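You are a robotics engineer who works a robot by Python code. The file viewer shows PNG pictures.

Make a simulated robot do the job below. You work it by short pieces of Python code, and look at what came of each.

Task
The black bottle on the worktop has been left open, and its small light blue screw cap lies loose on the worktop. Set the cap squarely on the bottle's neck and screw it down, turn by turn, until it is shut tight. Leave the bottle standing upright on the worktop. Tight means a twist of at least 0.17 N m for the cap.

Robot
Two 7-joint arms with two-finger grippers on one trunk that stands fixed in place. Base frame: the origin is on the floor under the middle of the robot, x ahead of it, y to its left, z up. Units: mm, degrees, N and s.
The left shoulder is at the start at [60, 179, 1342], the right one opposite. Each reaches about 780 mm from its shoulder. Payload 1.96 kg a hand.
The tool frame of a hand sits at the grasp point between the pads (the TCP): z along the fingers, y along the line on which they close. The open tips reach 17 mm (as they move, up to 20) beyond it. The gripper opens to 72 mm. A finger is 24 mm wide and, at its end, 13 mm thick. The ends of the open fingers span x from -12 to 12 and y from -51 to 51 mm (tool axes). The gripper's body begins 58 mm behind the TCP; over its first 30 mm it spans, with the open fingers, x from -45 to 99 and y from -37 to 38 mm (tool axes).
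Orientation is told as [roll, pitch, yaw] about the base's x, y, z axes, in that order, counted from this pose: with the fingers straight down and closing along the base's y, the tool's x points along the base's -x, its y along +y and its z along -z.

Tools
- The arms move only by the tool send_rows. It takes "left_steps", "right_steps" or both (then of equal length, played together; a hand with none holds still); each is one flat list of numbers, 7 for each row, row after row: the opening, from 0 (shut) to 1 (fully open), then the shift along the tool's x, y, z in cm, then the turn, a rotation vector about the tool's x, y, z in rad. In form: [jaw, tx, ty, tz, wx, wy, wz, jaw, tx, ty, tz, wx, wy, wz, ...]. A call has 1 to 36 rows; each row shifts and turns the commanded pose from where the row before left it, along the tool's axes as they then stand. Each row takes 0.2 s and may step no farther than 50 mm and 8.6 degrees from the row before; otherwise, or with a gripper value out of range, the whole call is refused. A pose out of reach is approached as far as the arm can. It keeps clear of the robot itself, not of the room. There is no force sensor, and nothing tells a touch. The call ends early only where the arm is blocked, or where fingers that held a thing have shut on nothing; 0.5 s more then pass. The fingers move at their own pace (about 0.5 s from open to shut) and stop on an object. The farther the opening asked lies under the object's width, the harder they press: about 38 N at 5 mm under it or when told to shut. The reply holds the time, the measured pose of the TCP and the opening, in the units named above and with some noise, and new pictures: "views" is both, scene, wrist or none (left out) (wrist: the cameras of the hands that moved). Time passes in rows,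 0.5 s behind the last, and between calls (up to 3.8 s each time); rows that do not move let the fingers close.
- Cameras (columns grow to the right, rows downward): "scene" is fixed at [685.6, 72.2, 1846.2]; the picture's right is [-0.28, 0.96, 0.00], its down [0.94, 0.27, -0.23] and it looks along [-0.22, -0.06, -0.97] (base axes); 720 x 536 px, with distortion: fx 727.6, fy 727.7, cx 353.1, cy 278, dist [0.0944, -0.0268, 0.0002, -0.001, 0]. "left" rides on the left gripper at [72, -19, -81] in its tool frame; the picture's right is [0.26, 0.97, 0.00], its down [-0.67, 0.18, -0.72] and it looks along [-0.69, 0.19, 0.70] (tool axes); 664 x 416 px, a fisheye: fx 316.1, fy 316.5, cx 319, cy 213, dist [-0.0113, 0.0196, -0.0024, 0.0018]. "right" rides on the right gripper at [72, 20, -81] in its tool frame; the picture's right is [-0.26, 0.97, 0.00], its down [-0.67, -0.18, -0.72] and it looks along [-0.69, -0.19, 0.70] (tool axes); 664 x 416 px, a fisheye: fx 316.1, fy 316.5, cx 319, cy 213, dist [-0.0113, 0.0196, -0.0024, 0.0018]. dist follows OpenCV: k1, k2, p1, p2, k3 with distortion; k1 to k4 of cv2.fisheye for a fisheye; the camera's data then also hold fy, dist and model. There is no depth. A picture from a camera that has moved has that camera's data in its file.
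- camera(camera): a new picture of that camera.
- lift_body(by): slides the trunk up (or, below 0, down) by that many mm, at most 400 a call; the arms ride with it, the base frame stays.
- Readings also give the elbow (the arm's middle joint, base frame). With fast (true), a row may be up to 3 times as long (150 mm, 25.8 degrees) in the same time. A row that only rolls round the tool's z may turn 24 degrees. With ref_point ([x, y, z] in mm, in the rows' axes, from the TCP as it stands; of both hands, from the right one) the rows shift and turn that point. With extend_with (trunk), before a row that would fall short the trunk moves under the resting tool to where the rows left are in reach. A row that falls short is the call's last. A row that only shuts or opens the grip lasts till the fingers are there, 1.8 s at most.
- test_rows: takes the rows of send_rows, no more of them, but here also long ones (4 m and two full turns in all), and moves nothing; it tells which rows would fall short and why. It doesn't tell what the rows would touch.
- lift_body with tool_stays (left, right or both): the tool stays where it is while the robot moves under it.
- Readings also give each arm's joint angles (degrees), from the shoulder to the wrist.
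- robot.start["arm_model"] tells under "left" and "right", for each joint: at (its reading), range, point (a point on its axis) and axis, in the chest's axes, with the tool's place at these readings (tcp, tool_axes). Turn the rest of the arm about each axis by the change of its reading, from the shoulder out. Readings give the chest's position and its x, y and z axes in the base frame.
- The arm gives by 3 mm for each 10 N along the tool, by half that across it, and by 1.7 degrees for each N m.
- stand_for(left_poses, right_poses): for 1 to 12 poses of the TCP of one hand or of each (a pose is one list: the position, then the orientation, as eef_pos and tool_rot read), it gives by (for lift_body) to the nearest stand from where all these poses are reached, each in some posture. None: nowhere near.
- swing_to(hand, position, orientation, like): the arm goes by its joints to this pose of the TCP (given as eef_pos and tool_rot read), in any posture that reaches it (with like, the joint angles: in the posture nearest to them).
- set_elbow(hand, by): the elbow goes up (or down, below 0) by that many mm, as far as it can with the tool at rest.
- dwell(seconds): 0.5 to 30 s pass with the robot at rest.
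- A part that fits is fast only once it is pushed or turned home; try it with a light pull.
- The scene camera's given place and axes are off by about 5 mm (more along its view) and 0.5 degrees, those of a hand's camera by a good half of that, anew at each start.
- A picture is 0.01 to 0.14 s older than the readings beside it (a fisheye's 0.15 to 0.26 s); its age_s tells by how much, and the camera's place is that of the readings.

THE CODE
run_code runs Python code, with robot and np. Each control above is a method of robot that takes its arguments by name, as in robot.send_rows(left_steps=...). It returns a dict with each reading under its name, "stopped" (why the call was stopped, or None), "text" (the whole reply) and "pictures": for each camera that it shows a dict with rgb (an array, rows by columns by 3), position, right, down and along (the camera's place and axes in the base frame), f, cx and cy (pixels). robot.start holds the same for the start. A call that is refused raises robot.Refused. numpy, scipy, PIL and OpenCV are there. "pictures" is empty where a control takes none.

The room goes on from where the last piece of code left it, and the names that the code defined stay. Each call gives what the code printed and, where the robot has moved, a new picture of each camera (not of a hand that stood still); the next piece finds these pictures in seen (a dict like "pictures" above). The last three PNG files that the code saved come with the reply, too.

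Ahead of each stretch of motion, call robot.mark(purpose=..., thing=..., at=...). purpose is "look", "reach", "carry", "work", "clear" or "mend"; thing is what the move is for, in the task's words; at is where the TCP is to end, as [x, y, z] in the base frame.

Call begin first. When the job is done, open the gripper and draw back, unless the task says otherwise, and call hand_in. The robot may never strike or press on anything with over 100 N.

Request:
begin()

```text
The code runs in /workdir/runs/start0.
time: 0.0
left_eef_pos: [362.3, 175.7, 1267.6]
left_tool_rot: [0.0, 0.1, 0.0]
left_finger_gap: 71.7
left_joint angles: [-0.5, -1.5, 0.1, 127.5, 0.0, 54.0, 0.6]
left_elbow: [86.4, 175.9, 1611.3]
right_eef_pos: [379.7, -132.9, 1227.8]
right_tool_rot: [0.1, 0.1, 0.0]
right_finger_gap: 72.2
right_joint angles: [-14.4, 7.3, -6.6, 125.6, 1.3, 47.1, 7.0]
right_elbow: [123.9, -165.0, 1604.3]
trunk travel left (down, up): [-887.0, 103.0]
chest position: [1.7, 1.1, 1341.4]
chest axes: [[1.0, -0.0002, -0.0012], [0.0002, 1.0, -0.0001], [0.0012, 0.0001, 1.0]]
at 0 s; pictures: scene, right, left
```

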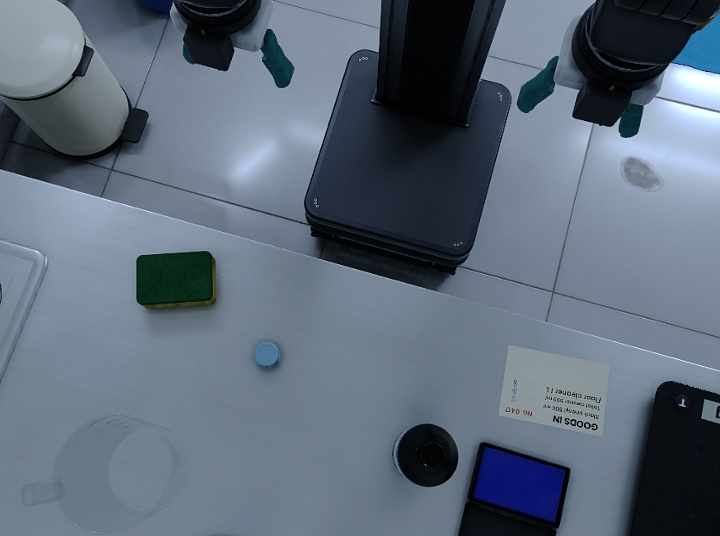

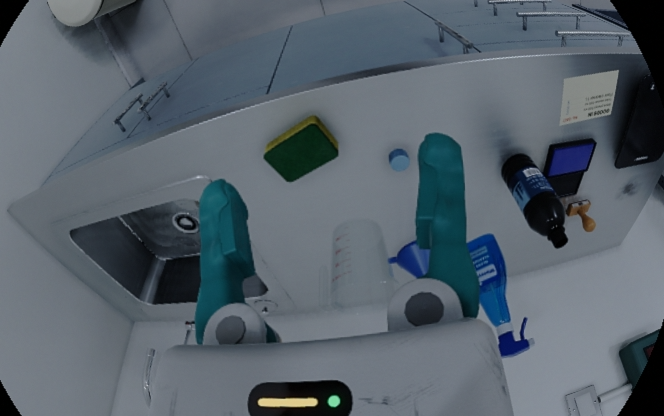

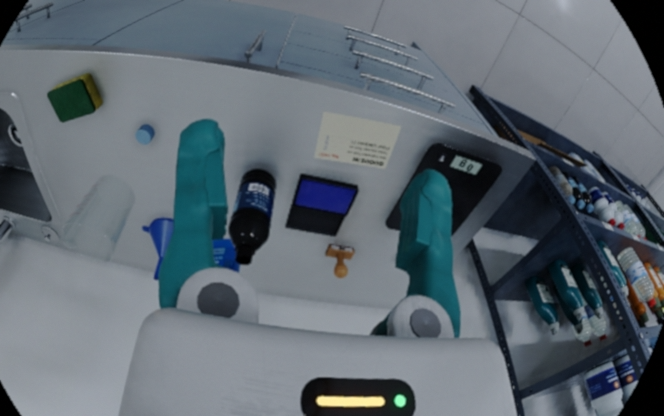

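```python
import numpy as np, cv2, json
from PIL import Image
S=robot.start
print(S.keys())
for k,v in S.items():
    if k not in('pictures','text'): print(k,v)
for k,p in S['pictures'].items():
    print(k,{a:(b if a!='rgb' else b.shape) for a,b in p.items()})
def crop(p,box,sc,name,gain=1.0):
    im=p['rgb'] if isinstance(p,dict) else p
    x0,y0,x1,y1=box
    c=im[y0:y1,x0:x1].astype(float)
    c=255*(np.clip(c/255,0,1)**(1/gain))
    c=cv2.resize(c.astype(np.uint8),None,fx=sc,fy=sc,interpolation=cv2.INTER_CUBIC)
    Image.fromarray(c).save(name)
P=S['pictures']
crop(P['scene'],(230,320,490,510),4,'a.png',1.5)
crop(P['right'],(370,120,610,280),5,'b.png',1.5)
crop(P['left'],(110,100,350,280),5,'c.png',1.5)
```

```text
dict_keys(['stopped', 'text', 'time', 'left_eef_pos', 'left_tool_rot', 'left_finger_gap', 'left_joint angles', 'left_elbow', 'right_eef_pos', 'right_tool_rot', 'right_finger_gap', 'right_joint angles', 'right_elbow', 'trunk travel left (down, up)', 'chest position', 'chest axes', 'pictures', 'arm_model'])
stopped None
time 0.0
left_eef_pos [362.3, 175.7, 1267.6]
left_tool_rot [0.0, 0.1, 0.0]
left_finger_gap 71.7
left_joint angles [-0.5, -1.5, 0.1, 127.5, 0.0, 54.0, 0.6]
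left_elbow [86.4, 175.9, 1611.3]
right_eef_pos [379.7, -132.9, 1227.8]
right_tool_rot [0.1, 0.1, 0.0]
right_finger_gap 72.2
right_joint angles [-14.4, 7.3, -6.6, 125.6, 1.3, 47.1, 7.0]
right_elbow [123.9, -165.0, 1604.3]
trunk travel left (down, up) [-887.0, 103.0]
chest position [1.7, 1.1, 1341.4]
chest axes [[1.0, -0.0002, -0.0012], [0.0002, 1.0, -0.0001], [0.0012, 0.0001, 1.0]]
arm_model {'left': {'at': [-0.46, -1.5, 0.15, 127.49, 0.0, 54.02, 0.59], 'range': [[-129.0, 129.0], [-18.0, 155.0], [-147.0, 147.0], [2.0, 147.0], [-164.0, 164.0], [-115.0, 55.0], [-172.0, 172.0]], 'point': [[58.6, 178.4, -99.5], [58.4, 178.4, 0.5], [56.2, 178.4, 81.4], [85.6, 178.0, 271.3], [187.0, 177.0, 240.5], [359.4, 175.2, 115.6], [359.5, 175.2, 45.6]], 'axis': [[-0.0012, -0.0001, 1.0], [0.008, 1.0, 0.0001], [0.0273, -0.0001, -0.9996], [0.0106, 0.9999, 0.0002], [-0.8098, 0.0084, 0.5867], [0.0105, 0.9999, 0.0002], [-0.0011, -0.0002, 1.0]], 'slides': [False, False, False, False, False, False, False], 'tcp': [359.6, 175.2, -72.4], 'tool_axes': [[-1.0, 0.0002, -0.0011], [0.0002, 1.0, 0.0002], [0.0011, 0.0002, -1.0]]}, 'right': {'at': [-14.39, 7.35, -6.55, 125.61, 1.26, 47.07, 6.99], 'range': [[-129.0, 129.0], [-18.0, 155.0], [-147.0, 147.0], [2.0, 147.0], [-164.0, 164.0], [-115.0, 55.0], [-172.0, 172.0]], 'point': [[58.6, -178.7, -99.6], [58.4, -178.7, 0.4], [68.4, -176.2, 80.8], [125.5, -165.5, 263.8], [221.7, -152.8, 221.1], [376.6, -133.5, 76.3], [376.7, -133.4, 6.3]], 'axis': [[0.0012, 0.0001, -1.0], [-0.2485, 0.9686, -0.0002], [0.1227, 0.0317, 0.9919], [-0.1372, 0.9904, -0.0146], [0.7277, 0.0908, -0.6799], [-0.1224, 0.9925, 0.0014], [0.0014, 0.0016, -1.0]], 'slides': [False, False, False, False, False, False, False], 'tcp': [376.9, -133.2, -111.7], 'tool_axes': [[-1.0, -0.0008, -0.0014],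 [-0.0008, 1.0, 0.0016], [0.0014, 0.0016, -1.0]]}}
scene {'position': array([ 685.6,   72.2, 1846.2]), 'right': array([-0.2771,  0.9609,  0.    ]), 'down': array([ 0.9352,  0.2697, -0.2294]), 'along': array([-0.2204, -0.0636, -0.9733]), 'f': 727.6, 'cx': 353.1, 'cy': 278.0, 'fy': 727.7, 'dist': array([ 0.0944, -0.0268,  0.0002, -0.001 ,  0.    ]), 'model': 'radial', 'age_s': 0.049, 'rgb': (536, 720, 3)}
right {'position': array([ 307.5, -114.7, 1308.6]), 'right': array([0.2612, 0.9653, 0.0022]), 'down': array([ 0.675 , -0.1842,  0.7144]), 'along': array([ 0.6901, -0.1852, -0.6996]), 'f': 316.1, 'cx': 319.0, 'cy': 213.0, 'fy': 316.5, 'dist': array([-0.0113,  0.0196, -0.0024,  0.0018]), 'model': 'fisheye', 'age_s': 0.224, 'rgb': (416, 664, 3)}
left {'position': array([ 291.8,  156. , 1349.5]), 'right': array([-2.625e-01,  9.650e-01,  3.000e-04]), 'down': array([0.6749, 0.1832, 0.7149]), 'along': array([ 0.6898,  0.1878, -0.6993]), 'f': 316.1, 'cx': 319.0, 'cy': 213.0, 'fy': 316.5, 'dist': array([-0.0113,  0.0196, -0.0024,  0.0018]), 'model': 'fisheye', 'age_s': 0.228, 'rgb': (416, 664, 3)}
at 0 s; pictures: a.png, b.png, c.png
```

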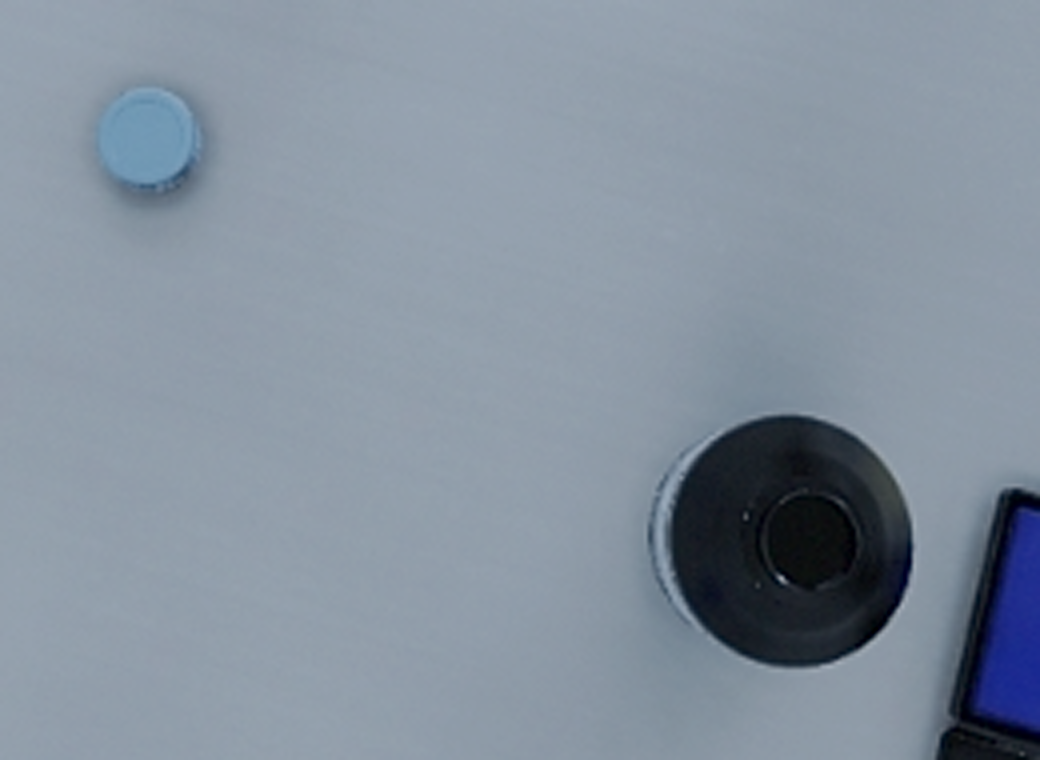

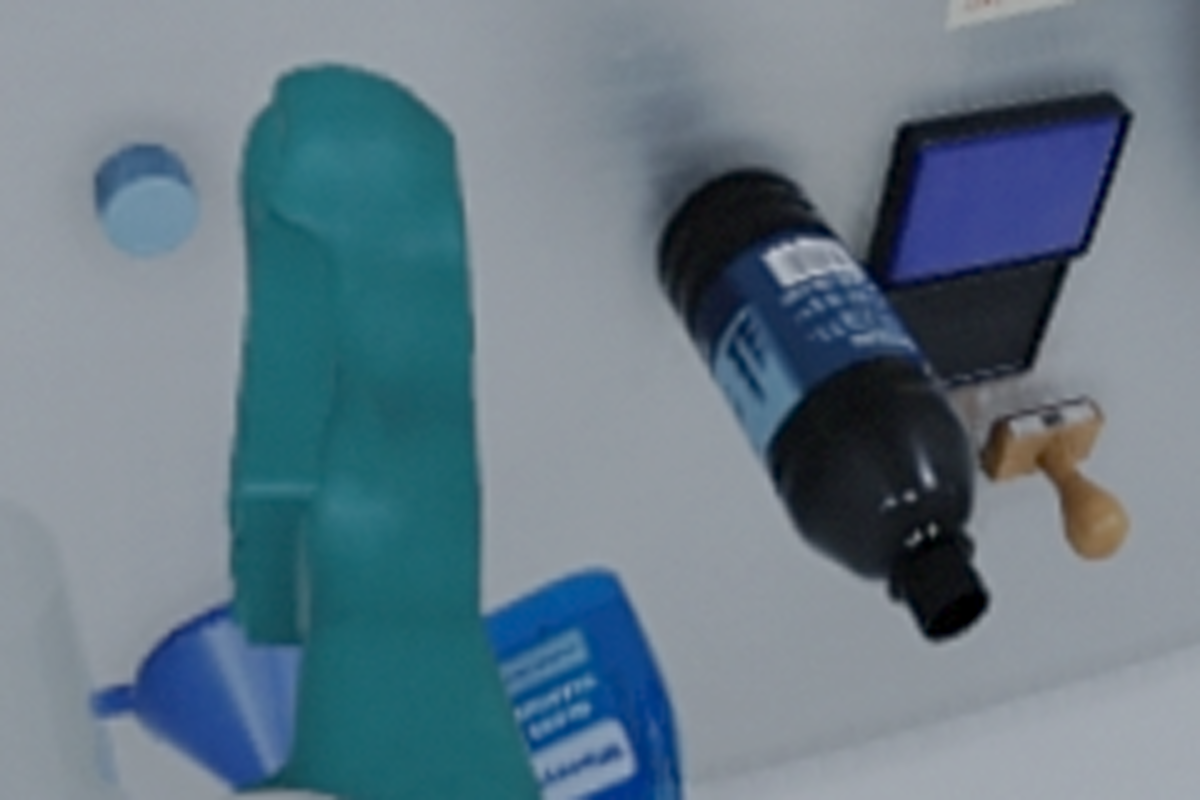

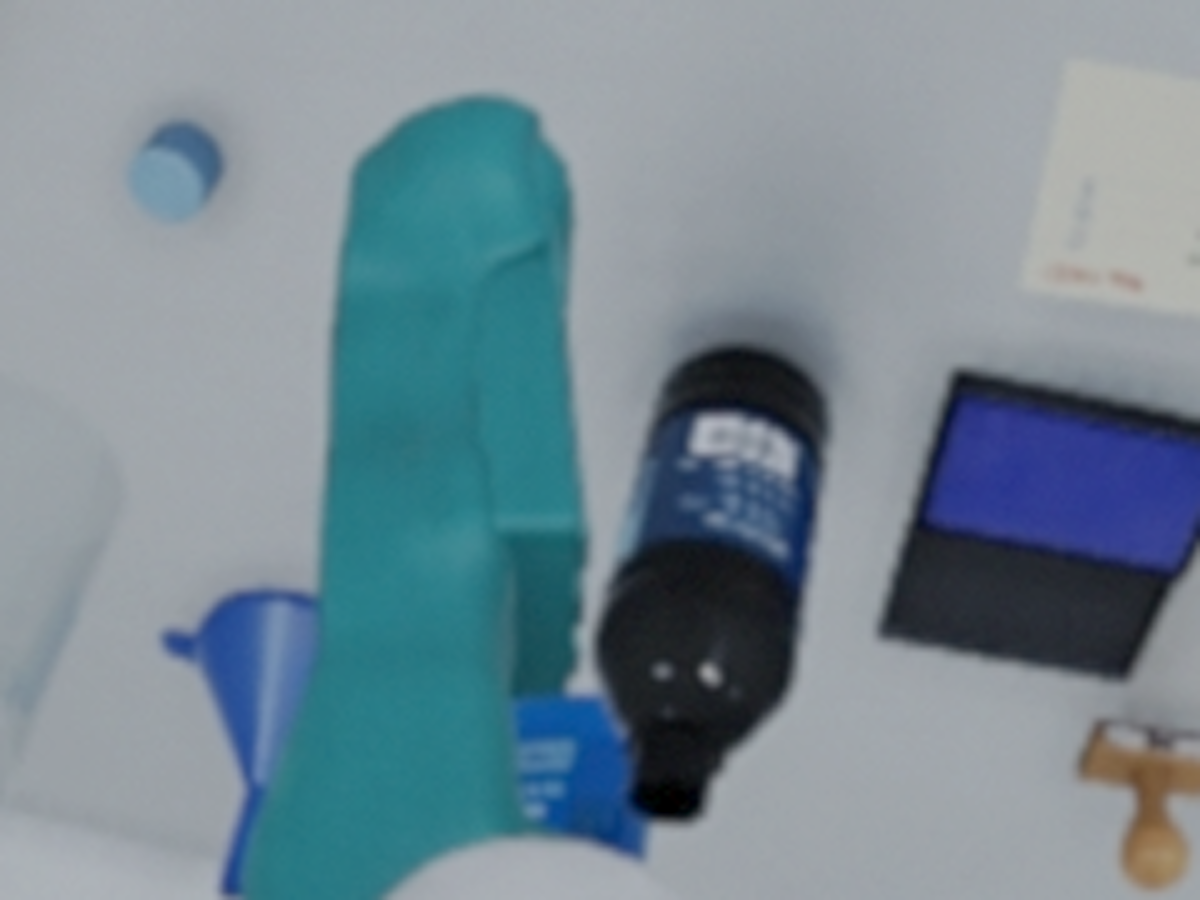

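```python
from scipy.spatial.transform import Rotation as Rot
from scipy.optimize import least_squares
def camR(p): return np.stack([p['right'],p['down'],p['along']],1)
def K(p): return np.array([[p['f'],0,p['cx']],[0,p['fy'],p['cy']],[0,0,1.]])
def ray(p,uv):
    pt=np.array(uv,float).reshape(1,1,2)
    if p['model']=='fisheye': n=cv2.fisheye.undistortPoints(pt,K(p),np.array(p['dist'],float))
    else: n=cv2.undistortPoints(pt,K(p),np.array(p['dist'],float))
    d=camR(p)@np.r_[n.ravel(),1]
    return np.array(p['position'],float),d/np.linalg.norm(d)
def proj(p,X):
    X=np.atleast_2d(X).astype(float)
    c=(X-p['position'])@camR(p)
    if p['model']=='fisheye':
        r=np.hypot(c[:,0],c[:,1]); th=np.arctan2(r,c[:,2]); k=p['dist']
        td=th*(1+k[0]*th**2+k[1]*th**4+k[2]*th**6+k[3]*th**8)
        s=td/np.maximum(r,1e-9)
        return np.stack([p['f']*c[:,0]*s+p['cx'],p['fy']*c[:,1]*s+p['cy']],1)
    u,_=cv2.projectPoints(c.reshape(-1,1,3),np.zeros(3),np.zeros(3),K(p),np.array(p['dist'],float))
    return u.reshape(-1,2)
def tri(obs):
    A=np.zeros((3,3));b=np.zeros(3);rs=[ray(p,uv) for p,uv in obs]
    for o,d in rs:
        M=np.eye(3)-np.outer(d,d);A+=M;b+=M@o
    X=np.linalg.solve(A,b)
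    return X,[round(float(np.linalg.norm(np.cross(X-o,d))),1) for o,d in rs]
def onz(p,uv,z):
    o,d=ray(p,uv);return o+d*(z-o[2])/d[2]
def un(box,sc,x,y): return (box[0]+(x+.5)/sc-.5,box[1]+(y+.5)/sc-.5)
np.set_printoptions(precision=1,suppress=True)
A=lambda x,y:un((230,320),4,x,y);B=lambda x,y:un((370,120),5,x,y);C=lambda x,y:un((110,100),5,x,y)
sc,r_,l_=P['scene'],P['right'],P['left']
print('cap top',tri([(sc,A(147,135)),(r_,B(150,215)),(l_,C(167,183))]))
print('cap top',tri([(r_,B(150,215)),(l_,C(167,183))]))
print('neck top',tri([(sc,A(809,540)),(r_,B(955,612)),(l_,C(668,799))]))
print('neck top',tri([(r_,B(955,612)),(l_,C(668,799))]))
print('paper',tri([(sc,(508.5,346)),(r_,(563.5,77.5)),(l_,(323.5,112))]))
print('paper',tri([(sc,(499,416)),(r_,(560,125)),(l_,(314,157.5))]))
print('paper',tri([(sc,(609,364.5)),(r_,(618,71)),(l_,(401,126))]))
print('paper',tri([(sc,(602.5,436)),(r_,(611,113.5)),(l_,(385.5,169))]))
crop(P['scene'],(0,0,720,536),2,'a.png',1.5)
crop(P['right'],(0,0,664,416),2,'b.png',1.5)
crop(P['left'],(0,0,664,416),2,'c.png',1.5)
```

```text
cap top (array([603.2, -67. , 933.2]), [2.0, 2.9, 1.0])
cap top (array([606.7, -68.7, 929.4]), [1.4, 1.4])
neck top (array([ 669.3,  146.2, 1089.1]), [3.7, 3.6, 0.4])
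neck top (array([ 674.5,  145.9, 1086.2]), [0.9, 0.9])
paper (array([507.6, 223.6, 913.5]), [4.6, 3.2, 1.7])
paper (array([596. , 231.9, 914.4]), [4.3, 3.0, 2.5])
paper (array([496.8, 348.8, 915.7]), [5.6, 5.7, 2.8])
paper (array([584.6, 358.6, 914.9]), [4.8, 3.7, 2.1])
at 0 s; pictures: a.png, b.png, c.png
```

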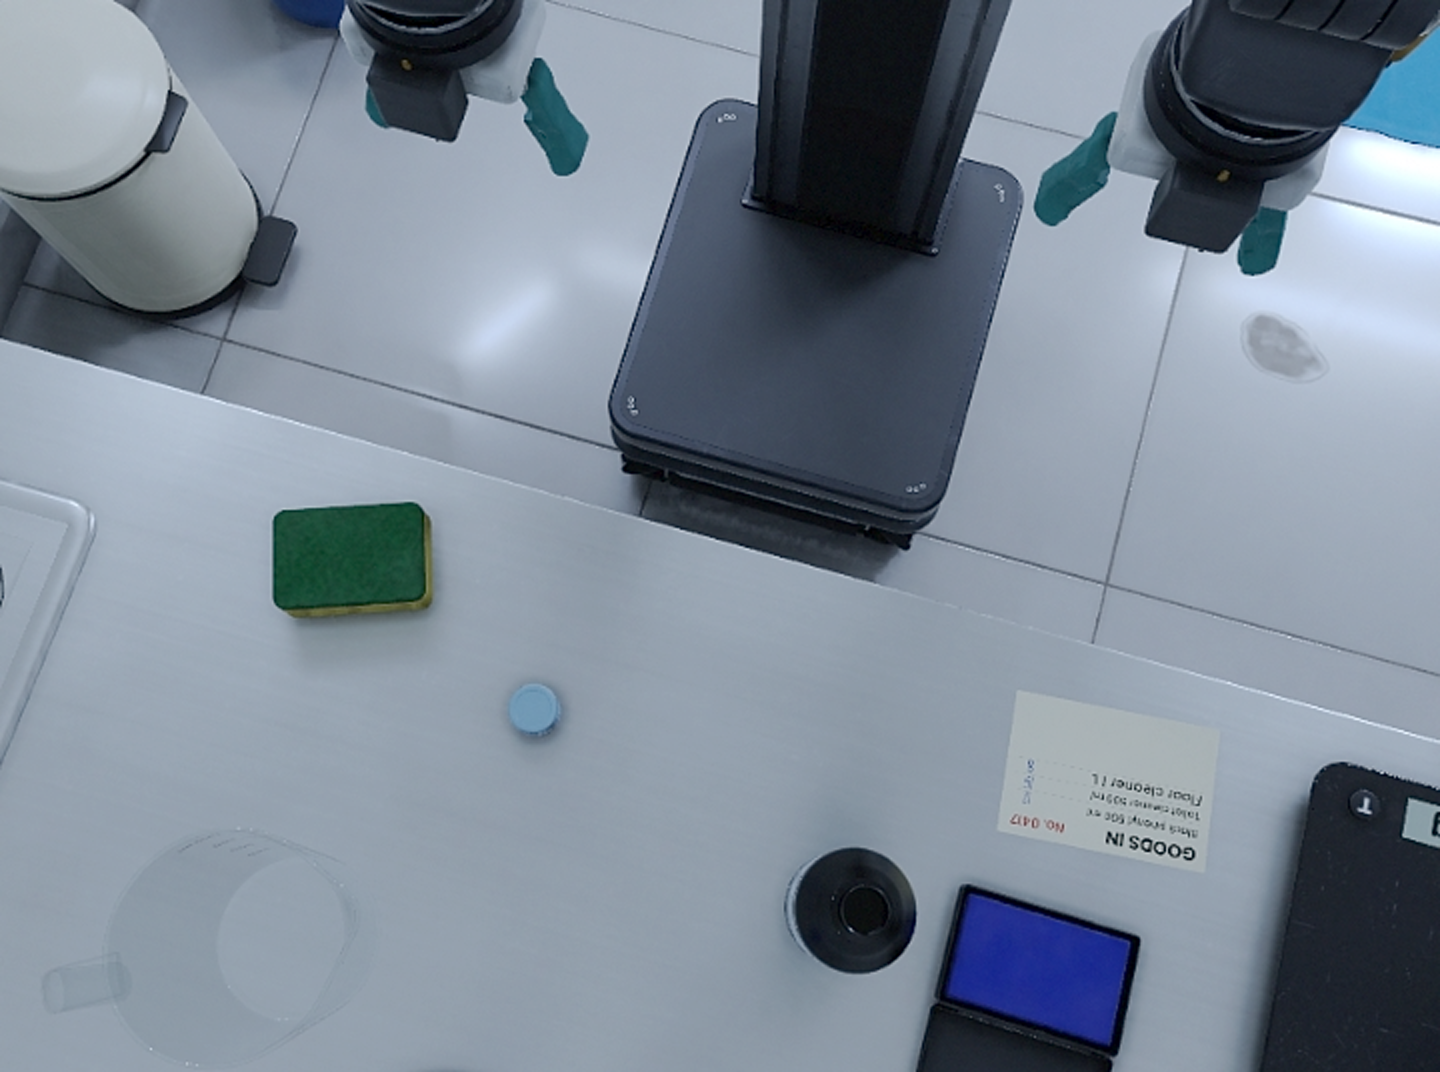

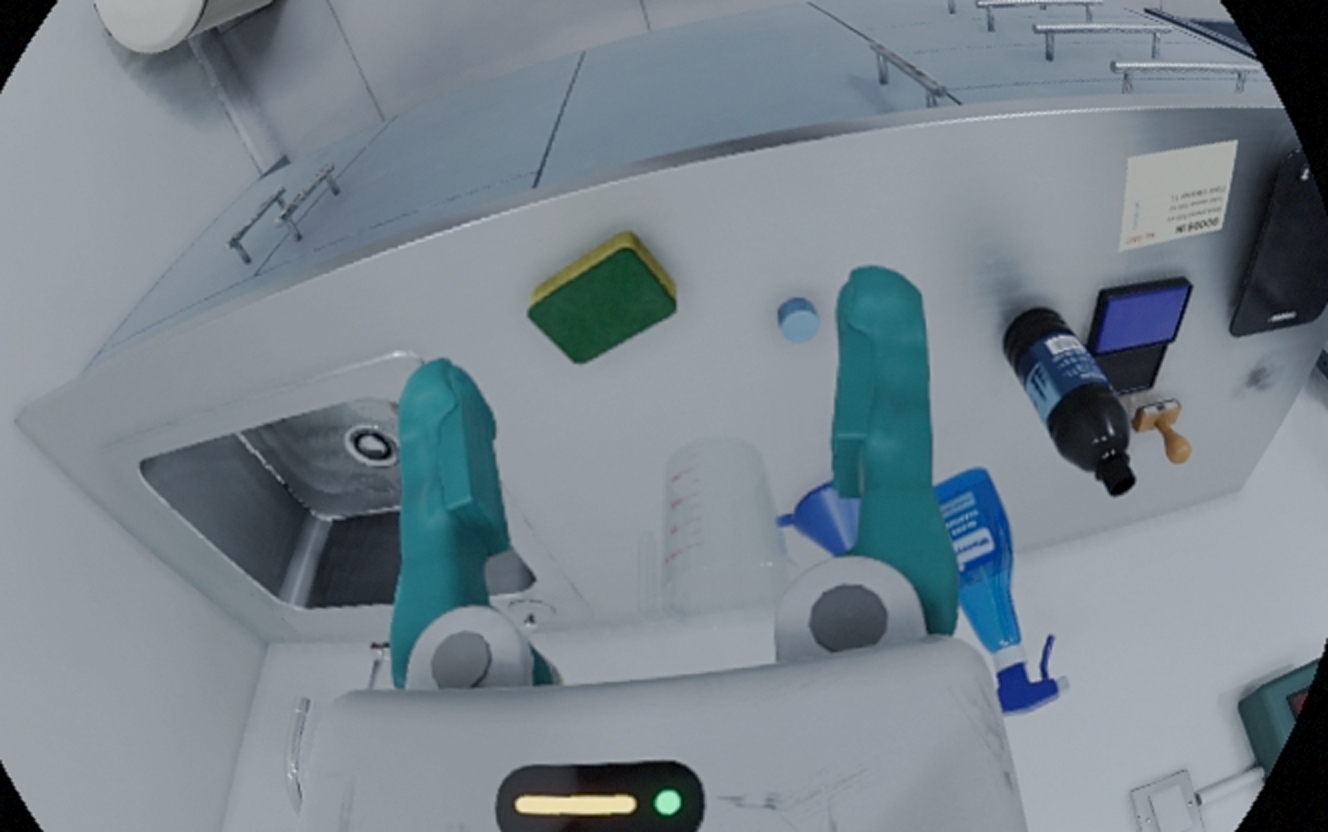

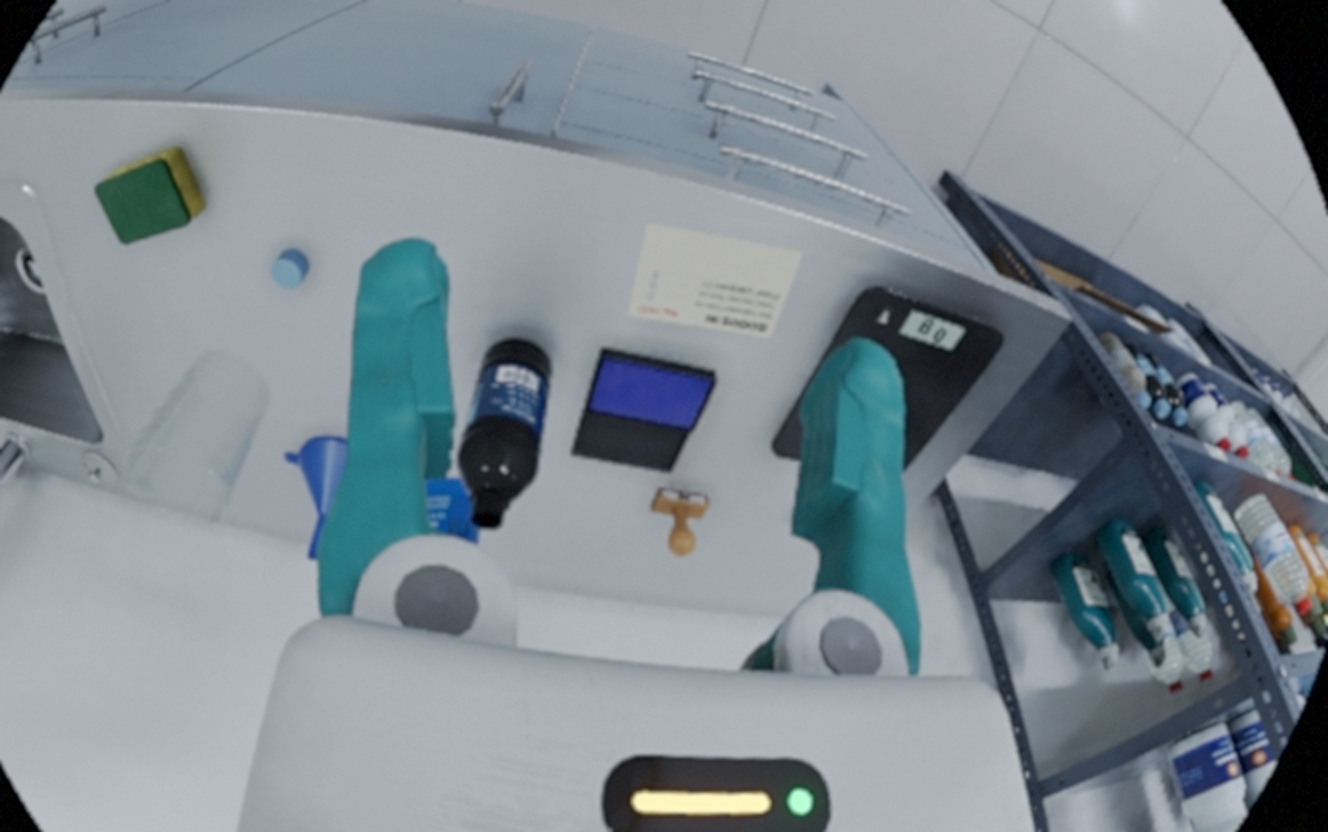

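```python
R0=np.diag([-1.,1,-1])
def rpy2R(r): return Rot.from_euler('xyz',r,degrees=True).as_matrix()@R0
def R2rpy(R): return Rot.from_matrix(R@R0).as_euler('xyz',degrees=True)
for poses in ([[604,-68,926,0,0,100]],[[596,-70,926,0,0,100]],[[590,-71,926,0,0,100]],[[560,0,1085,0,0,100]],[[550,-30,1085,0,0,100]],[[671,146,1085,0,0,0]]):
    try: print(poses,robot.stand_for(right_poses=poses)['text'])
    except Exception as e: print(e)
print(robot.stand_for(left_poses=[[671,146,1085,0,0,0]])['text'])
print(robot.stand_for(left_poses=[[671,146,1000,0,-70,-20],[560,-10,1000,0,-70,-35]])['text'])
# averaged pictures
def avg(cam,n=6):
    ps=[robot.camera(camera=cam)['pictures'][cam] for _ in range(n)]
    p=dict(ps[0]); p['rgb']=np.mean([q['rgb'].astype(float) for q in ps],0)
    p['position']=np.mean([q['position'] for q in ps],0)
    Rm=Rot.from_matrix([camR(q) for q in ps]).mean().as_matrix()
    p['right'],p['down'],p['along']=Rm.T
    return p
P0={c:avg(c,4) for c in('scene','right','left')}
crop(P0['right'],(490,140,600,260),9,'a.png',1.8)
crop(P0['scene'],(385,415,470,495),11,'b.png',1.8)
crop(P0['left'],(210,160,300,275),9,'c.png',1.8)
```

```text
[[604, -68, 926, 0, 0, 100]] by: -200.0
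[[596, -70, 926, 0, 0, 100]] by: -200.0
[[590, -71, 926, 0, 0, 100]] by: -200.0
[[560, 0, 1085, 0, 0, 100]] by: 0.0
[[550, -30, 1085, 0, 0, 100]] by: 0.0
[[671, 146, 1085, 0, 0, 0]] by: None
by: None
by: -200.0
at 0 s; pictures: scene, a.png, b.png, c.png
```

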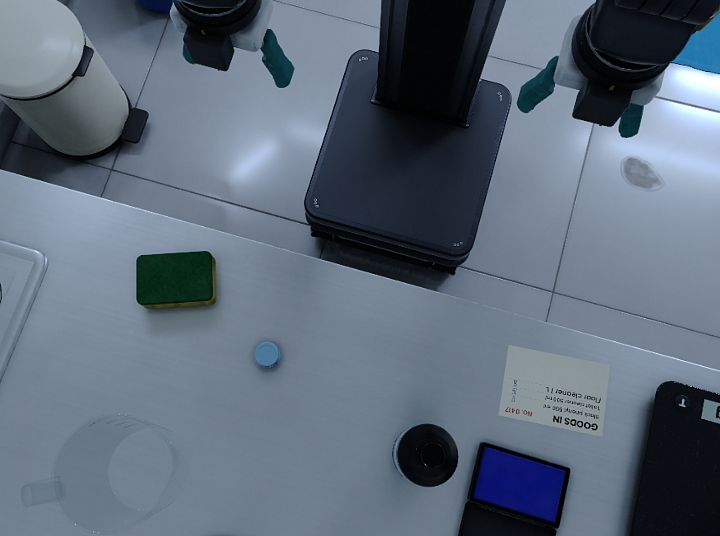

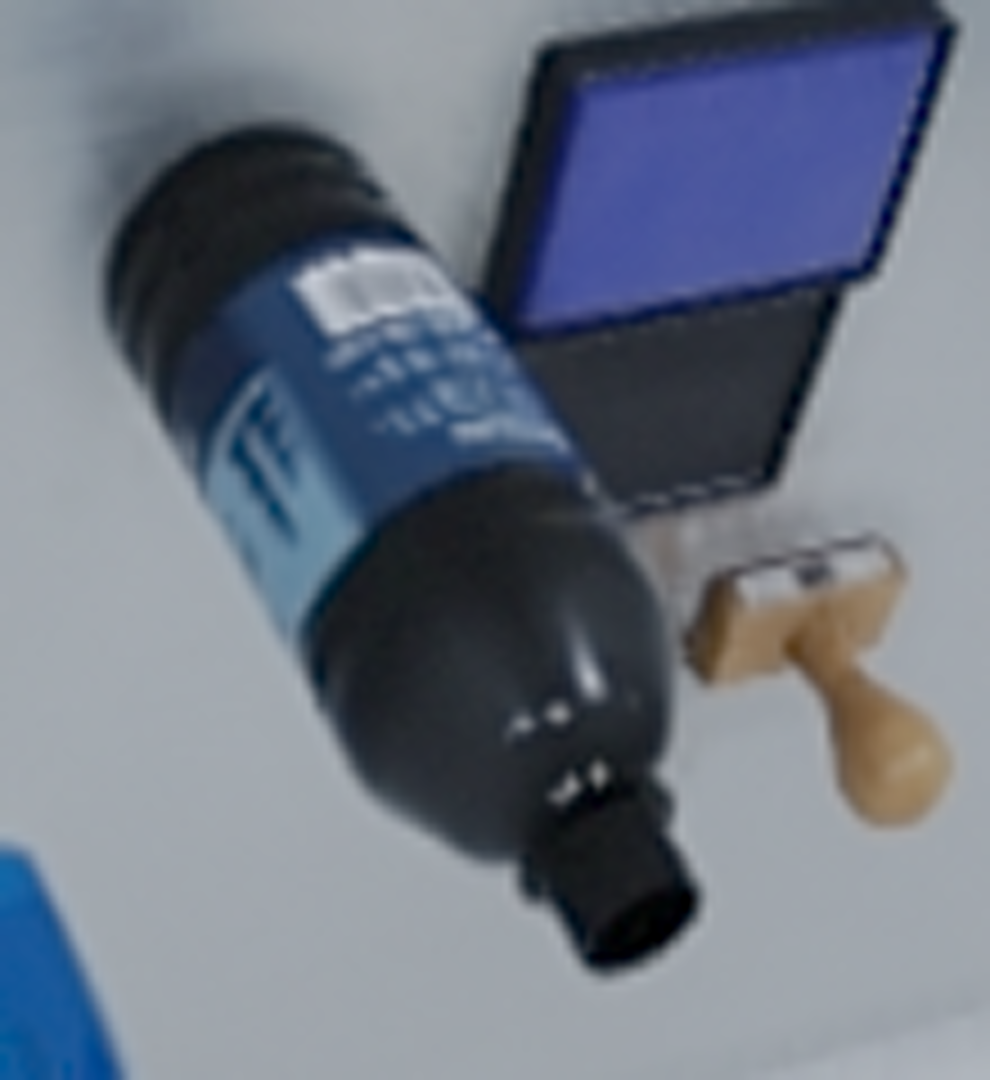

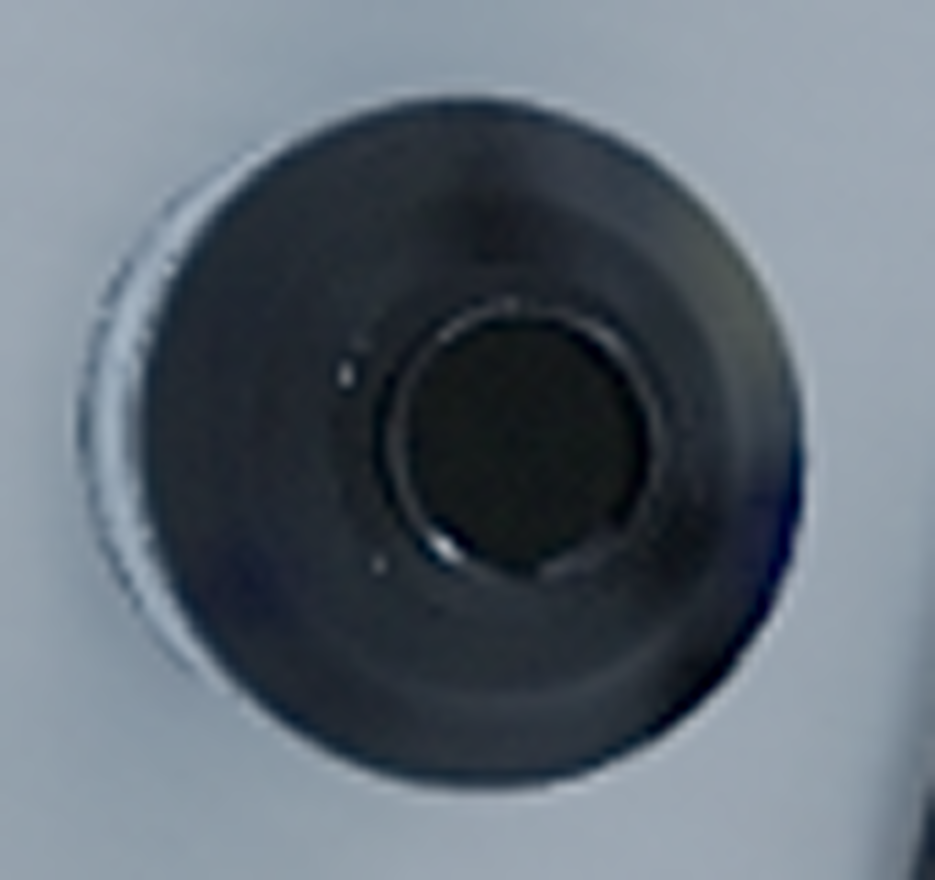

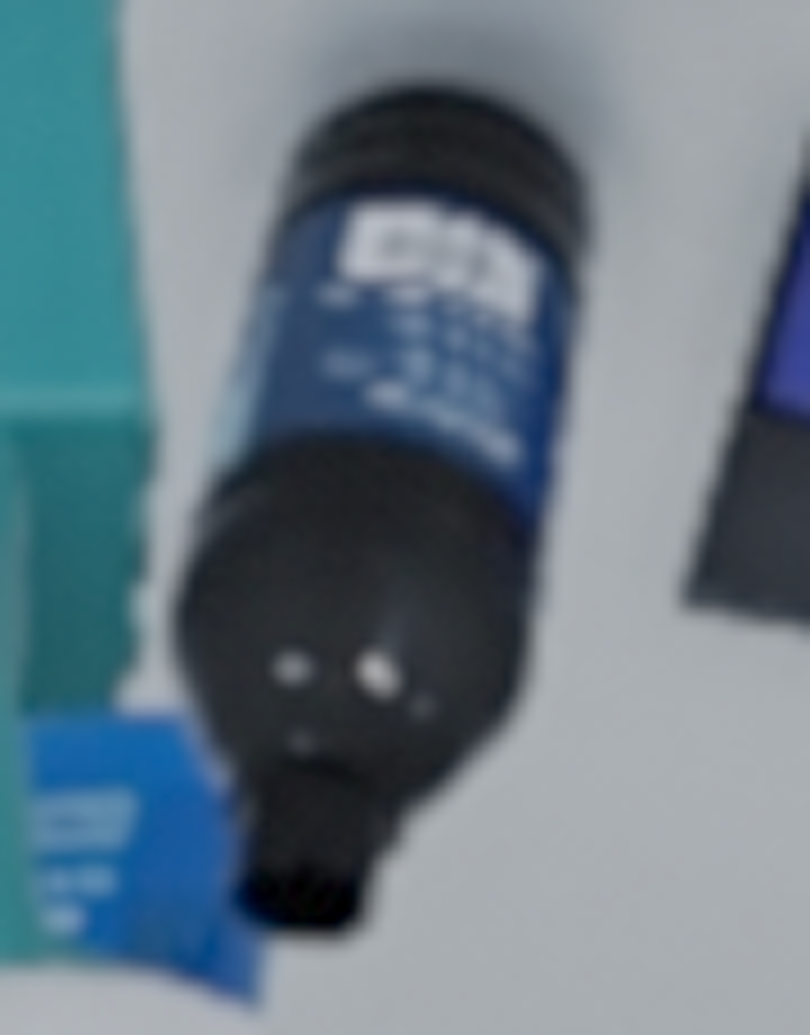

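```python
A=lambda x,y:un((385,415),11,x,y);B=lambda x,y:un((490,140),9,x,y);C=lambda x,y:un((210,160),9,x,y)
sc,r_,l_=P0['scene'],P0['right'],P0['left']
for z in(1015,1025,1035):
    a,b=onz(sc,A(465,97),z),onz(sc,A(480,788),z);print(z,np.linalg.norm(a-b),(a+b)/2)
a,b=onz(sc,A(386,440),1087),onz(sc,A(668,445),1087);print('neck',np.linalg.norm(a-b),(a+b)/2)
a,b=onz(sc,un((230,320),4,97,136),930),onz(sc,un((230,320),4,197,136),930);print('cap',np.linalg.norm(a-b),(a+b)/2)
def prof(p,uv,c):
    o,d=ray(p,uv);t=((np.array(c)-o[:2])@d[:2])/(d[:2]@d[:2]);X=o+t*d
    n=np.array([-d[1],d[0]])/np.hypot(*d[:2])
    return round(float((X[:2]-c)@n),1),round(float(X[2]),1)
c=np.array([674.5,146])
print([prof(r_,B(*q),c) for q in[(106,310),(160,420),(230,535),(300,660),(350,765),(420,825),(490,860),(522,885),(550,905),(585,960),(698,890),(668,825),(672,800),(655,770),(670,680),(655,580),(620,515),(440,265),(350,155)]])
print([prof(l_,C(*q),c) for q in[(300,155),(265,260),(215,460),(178,600),(205,710),(590,220),(570,350),(540,550),(522,680),(460,765),(400,835),(372,900)]])
AM=S['arm_model']
def fk(h,q,chest=np.array([1.7,1.1,1341.4])):
    m=AM[h];R=np.eye(3);t=np.zeros(3);pts=[]
    for i in range(7):
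        p=np.array(m['point'][i]);a=np.array(m['axis'][i]);a=a/np.linalg.norm(a)
        pts.append(R@p+t+chest)
        Ri=Rot.from_rotvec(a*np.radians(q[i]-m['at'][i])).as_matrix()
        t=t+R@(p-Ri@p);R=R@Ri
    return R@np.array(m['tcp'])+t+chest,R@np.array(m['tool_axes']).T,np.array(pts)
def ik(h,pos,R,q0,cz):
    ch=np.array([1.7,1.1,cz]);rg=np.array(AM[h]['range'])
    def f(q):
        p,Rq,_=fk(h,q,ch)
        return np.r_[p-pos,np.degrees(Rot.from_matrix(Rq@R.T).as_rotvec())*5,0.01*(q-q0)]
    s=least_squares(f,np.clip(q0,rg[:,0]+.1,rg[:,1]-.1),bounds=(rg[:,0],rg[:,1]))
    return s.x,np.linalg.norm(s.fun[:6]),fk(h,s.x,ch)[2][[3,5]]
for cz in(1341,1300,1265,1200):
    print(cz)
    for pos,r in(([604,-68,926],[0,0,100]),([594,-70,926],[0,0,100]),([550,-30,1085],[0,0,100]),([550,-30,1115],[0,0,100])):
        print(' R',pos,*ik('right',np.array(pos),rpy2R(r),np.array(S['right_joint angles']),cz)[:2])
    for pos,r in(([672,146,1000],[0,-70,-20]),([550,-30,1000],[0,-70,-40])):
        q,e,pt=ik('left',np.array(pos),rpy2R(r),np.array(S['left_joint angles']),cz);print(' L',pos,q,round(e,1),pt.ravel())
```

```text
1015 66.66671914544291 [ 666.8  152.3 1015. ]
1025 65.86466525774517 [ 667.   151.3 1025. ]
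1035 65.06261137004734 [ 667.2  150.3 1035. ]
neck 25.787220919020164 [ 667.3  150.2 1087. ]
cap 31.393917340945006 [602.4 -65.5 930. ]
[(-28.9, 910.7), (-31.2, 942.3), (-30.7, 974.7), (-30.8, 1006.9), (-32.0, 1031.4), (-25.9, 1049.1), (-17.9, 1062.0), (-15.1, 1069.3), (-12.4, 1075.3), (-11.5, 1087.5), (10.8, 1088.2), (11.8, 1075.1), (14.6, 1071.8), (14.7, 1065.3), (25.0, 1053.2), (32.2, 1036.0), (33.4, 1021.2), (32.6, 952.8), (31.3, 917.2)]
[(-30.6, 909.4), (-31.7, 942.2), (-31.0, 996.5), (-31.2, 1030.6), (-22.3, 1052.0), (30.5, 910.3), (30.5, 949.1), (30.5, 1002.0), (30.5, 1032.8), (22.1, 1052.8), (14.0, 1069.1), (11.1, 1082.9)]
1341
 R [604, -68, 926] [-11.4 100.1   0.1  23.4  -0.1  55.  -88.6] 12.66357634919571
 R [594, -70, 926] [-11.4  99.5   0.1  24.9  -0.1  55.  -88.6] 5.140250606063346
 R [550, -30, 1085] [ -8.5  60.4  13.3  70.7 -15.   50.6 -75.1] 0.00529760901968215
 R [550, -30, 1115] [ -8.4  56.4  13.4  72.  -13.9  53.3 -75.7] 0.00508530347413213
 L [672, 146, 1000] [  9.   86.4   8.   66.6 -35.6 -42.8   9.2] 0.0 [ 329.1  217.1 1324.7  506.   206.5 1064.3]
 L [550, -30, 1000] [ -2.4  79.4  13.5  90.6 -33.6 -54.1  -5.8] 0.0 [ 331.1  160.1 1358.2  414.7   83.6 1064.3]
1300
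 R [604, -68, 926] [-11.4  91.    0.1  33.3  -0.1  55.  -88.6] 5.9594056398361275
 R [594, -70, 926] [ -8.6  89.6   7.9  36.4  -9.7  54.4 -85.6] 0.0171318584910087
 R [550, -30, 1085] [ -8.4  55.   13.4  72.2 -13.5  54.4 -75.9] 0.005030633535149057
 R [550, -30, 1115] [-16.7  49.7   0.1  74.5  -0.   55.  -83.2] 4.951612493927671
 L [672, 146, 1000] [ 10.8  78.1  10.   75.  -35.4 -41.9   7.4] 0.0 [ 327.6  224.4 1323.3  506.   206.5 1064.3]
 L [550, -30, 1000] [ -1.2  71.4  14.7  97.8 -32.5 -52.8  -6. ] 0.0 [ 326.3  165.3 1355.4  414.7   83.6 1064.3]
1265
 R [604, -68, 926] [-11.4  83.4   0.1  41.   -0.1  55.  -88.6] 4.131504386932606
 R [594, -70, 926] [ -7.4  81.7   9.5  45.1 -11.6  54.  -84.3] 0.011693672904105893
 R [550, -30, 1085] [-16.7  48.9   0.1  75.1  -0.   55.  -83.2] 6.467958264237483
 R [550, -30, 1115] [-16.7  44.2   0.   78.2  -0.   55.  -83.2] 16.20748205258464
 L [672, 146, 1000] [ 12.2  71.5  11.5  80.7 -35.3 -40.4   6.9] 0.0 [ 322.3  228.8 1319.2  506.   206.5 1064.3]
 L [550, -30, 1000] [ -0.3  64.6  15.7 102.9 -31.8 -51.1  -5.4] 0.0 [ 318.   168.8 1351.7  414.7   83.6 1064.3]
1200
 R [604, -68, 926] [-11.4  70.6   0.1  53.1  -0.   55.  -88.6] 8.187288760877514
 R [594, -70, 926] [-11.3  69.4   0.1  55.2  -0.1  55.  -88.6] 2.288072719899393
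 R [550, -30, 1085] [-16.7  39.    0.   81.3  -0.   55.  -83.2] 28.848657659213224
 R [550, -30, 1115] [-16.7  34.8   0.   83.5  -0.   55.  -83.2] 40.653418416928154
 L [672, 146, 1000] [ 14.6  60.3  14.4  88.4 -35.9 -36.4   7.9] 0.0 [ 305.2  234.3 1305.4  506.   206.5 1064.3]
 L [550, -30, 1000] [  1.3  52.1  17.8 110.2 -31.1 -46.6  -2.5] 0.0 [ 293.4  174.1 1340.6  414.7   83.6 1064.3]
at 0 s; pictures: none, as the robot has not moved
```

```python
def ease(n,a=0.3):
    t=(np.arange(n)+.5)/n
    v=np.minimum(1,np.minimum(t,1-t)/a); v=np.sin(v*np.pi/2)
    s=np.cumsum(v);return s/s[-1]
def line(p0,Ra,p1,Rb,n,via=None,a=0.3):
    w=Rot.from_matrix(Ra.T@Rb).as_rotvec();out=[]
    pts=[np.array(p0,float)]+[np.array(v,float) for v in (via or [])]+[np.array(p1,float)]
    for s in ease(n,a):
        q=pts
        while len(q)>1:q=[(1-s)*u+s*v for u,v in zip(q[:-1],q[1:])]
        out.append((q[0],Ra@Rot.from_rotvec(w*s).as_matrix()))
    return out
def rows(start,path,jaw):
    p,R=start;o=[]
    jaw=np.broadcast_to(jaw,len(path))
    for (q,Q),j in zip(path,jaw):
        o+=[float(j)]+list(map(float,R.T@(q-p)/10))+list(map(float,Rot.from_matrix(R.T@Q).as_rotvec()));p,R=q,Q
    return o
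def pose(r,h): return np.array(r[h+'_eef_pos'],float),rpy2R(r[h+'_tool_rot'])
pr,pl=pose(S,'right'),pose(S,'left')
for tgt in([604,-68,1005],[598,-69,1005],[594,-70,1005],[590,-71,1005],[586,-72,1055],[604,-68,935],[594,-70,935]):
    print(tgt,robot.test_rows(right_steps=rows(pr,line(*pr,tgt,rpy2R([0,0,101]),17),1))['text'])
for tgt in([550,-30,1125],[555,-20,1125],[560,0,1125]):
    print(tgt,robot.test_rows(right_steps=rows(pr,line(*pr,tgt,rpy2R([0,0,179]),30),1))['text'])
print(robot.test_rows(left_steps=rows(pl,line(*pl,[672,146,1070],rpy2R([0,-70,-20]),17),1))['text'])
print(robot.test_rows(left_steps=rows(pl,line(*pl,[550,-30,1000],rpy2R([0,-70,-40]),17),1))['text'])
for z in(1350,1380,1410): print([onz(sc,q,z)-pl[0] for q in[(573,116),(613,126),(630,92),(556,83)]])
crop(P0['right'],(180,120,490,350),4,'a.png',1.6)
```

```text
[604, -68, 1005] right hand would fall short: row 16 (row 16: joint 6 at its end (1 is at the shoulder); short by 3.0 mm and 1.0 degrees; another posture of the arm reaches the last pose; with extend_with the robot looks for a place from which the rows are in reach)
[598, -69, 1005] every row is in reach
[594, -70, 1005] every row is in reach
[590, -71, 1005] every row is in reach
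[586, -72, 1055] every row is in reach
[604, -68, 935] right hand would fall short: row 16 (row 16: joint 6 at its end (1 is at the shoulder); short by 9.0 mm and 2.0 degrees; the last pose is in reach with the trunk moved by -50.0 mm; with extend_with the robot looks for a place from which the rows are in reach)
[594, -70, 935] every row is in reach
[550, -30, 1125] every row is in reach
[555, -20, 1125] every row is in reach
[560, 0, 1125] right hand would fall short: row 27, 29 (row 27: joint 6 at its end (1 is at the shoulder); short by 6.0 mm and 4.0 degrees; another posture of the arm reaches the last pose; with extend_with the robot looks for a place from which the rows are in reach)
every row is in reach
every row is in reach
[array([ 49.6, -15.2,  82.4]), array([49.7, 14.1, 82.4]), array([20.3, 20.2, 82.4]), array([ 27.4, -32.9,  82.4])]
[array([ 66.2, -20.5, 112.4]), array([ 66.2,   7. , 112.4]), array([ 38.6,  12.7, 112.4]), array([ 45.3, -37.2, 112.4])]
[array([ 82.7, -25.9, 142.4]), array([ 82.8,  -0.1, 142.4]), array([ 56.9,   5.3, 142.4]), array([ 63.1, -41.5, 142.4])]
at 0 s; pictures: scene, a.png
```

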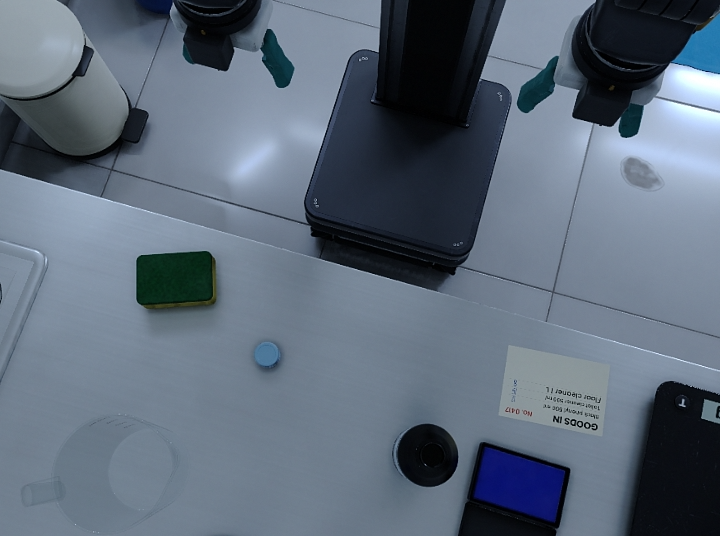

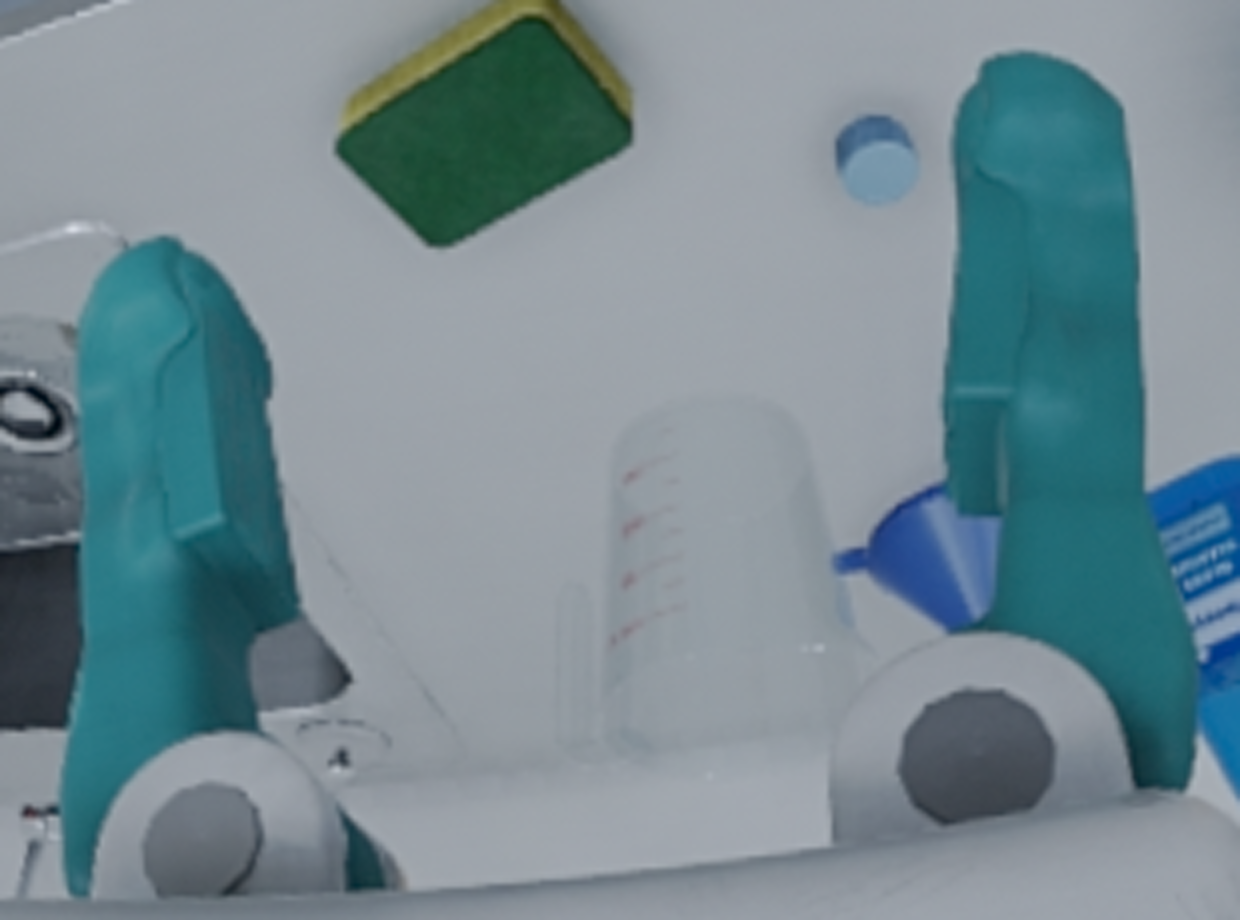

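```python
cmd={'right':pr,'left':pl}
log=[]
def go(right=None,left=None,rj=None,lj=None,views='none',**kw):
    a={}
    if right is not None:a['right_steps']=rows(cmd['right'],right,rj)
    if left is not None:a['left_steps']=rows(cmd['left'],left,lj)
    t=robot.test_rows(**a)['text']
    if 'every row is in reach' not in t or 'short' in t: print('NOT SENT',t);return None
    r=robot.send_rows(views=views,**a,**kw);log.append(r)
    if right is not None:cmd['right']=right[-1]
    if left is not None:cmd['left']=left[-1]
    print(r['text']);print('cmd',{h:(cmd[h][0],R2rpy(cmd[h][1])) for h in cmd})
    return r
dl=np.array([np.cos(np.radians(-20)),np.sin(np.radians(-20)),0])
preL=np.array([672,146,1012.])-68*dl
preR=np.array([590,-71,985.])
robot.mark(purpose='reach',thing='light blue screw cap (right hand) and black bottle (left hand)',at=list(map(float,preR)))
r=go(right=line(*pr,preR,rpy2R([0,0,101]),16,via=[[550,-82,1130]]),left=line(*pl,preL,rpy2R([0,-70,-20]),16,via=[[490,185,1090]]),rj=1,lj=1)
```

```text
time: 4.2
left_eef_pos: [609.1, 168.8, 1015.5]
left_tool_rot: [-0.3, -69.9, -19.7]
left_finger_gap: 71.7
left_joint angles: [49.1, 94.8, 47.2, 89.3, -46.3, -30.7, -36.5]
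left_elbow: [251.0, 364.3, 1299.3]
right_eef_pos: [587.4, -70.8, 986.9]
right_tool_rot: [-0.3, 0.0, 100.9]
right_finger_gap: 72.2
right_joint angles: [-5.5, 81.7, 13.0, 48.5, -16.5, 50.8, -83.0]
right_elbow: [332.8, -145.2, 1345.7]
left joints allow a turn about the tool's z of: [240.0, -200.0]
right joints allow a turn about the tool's z of: [270.0, -90.0]
trunk travel left (down, up): [-887.0, 103.0]
chest position: [4.9, 1.3, 1341.4]
chest axes: [[1.0, 0.0, -0.0028], [0.0, 1.0, -0.0007], [0.0028, 0.0007, 1.0]]
cmd {'right': (array([590., -71., 985.]), array([  0.,   0., 101.])), 'left': (array([ 608.1,  169.3, 1012. ]), array([  0., -70., -20.]))}
at 4 s; pictures: scene, right, left
```

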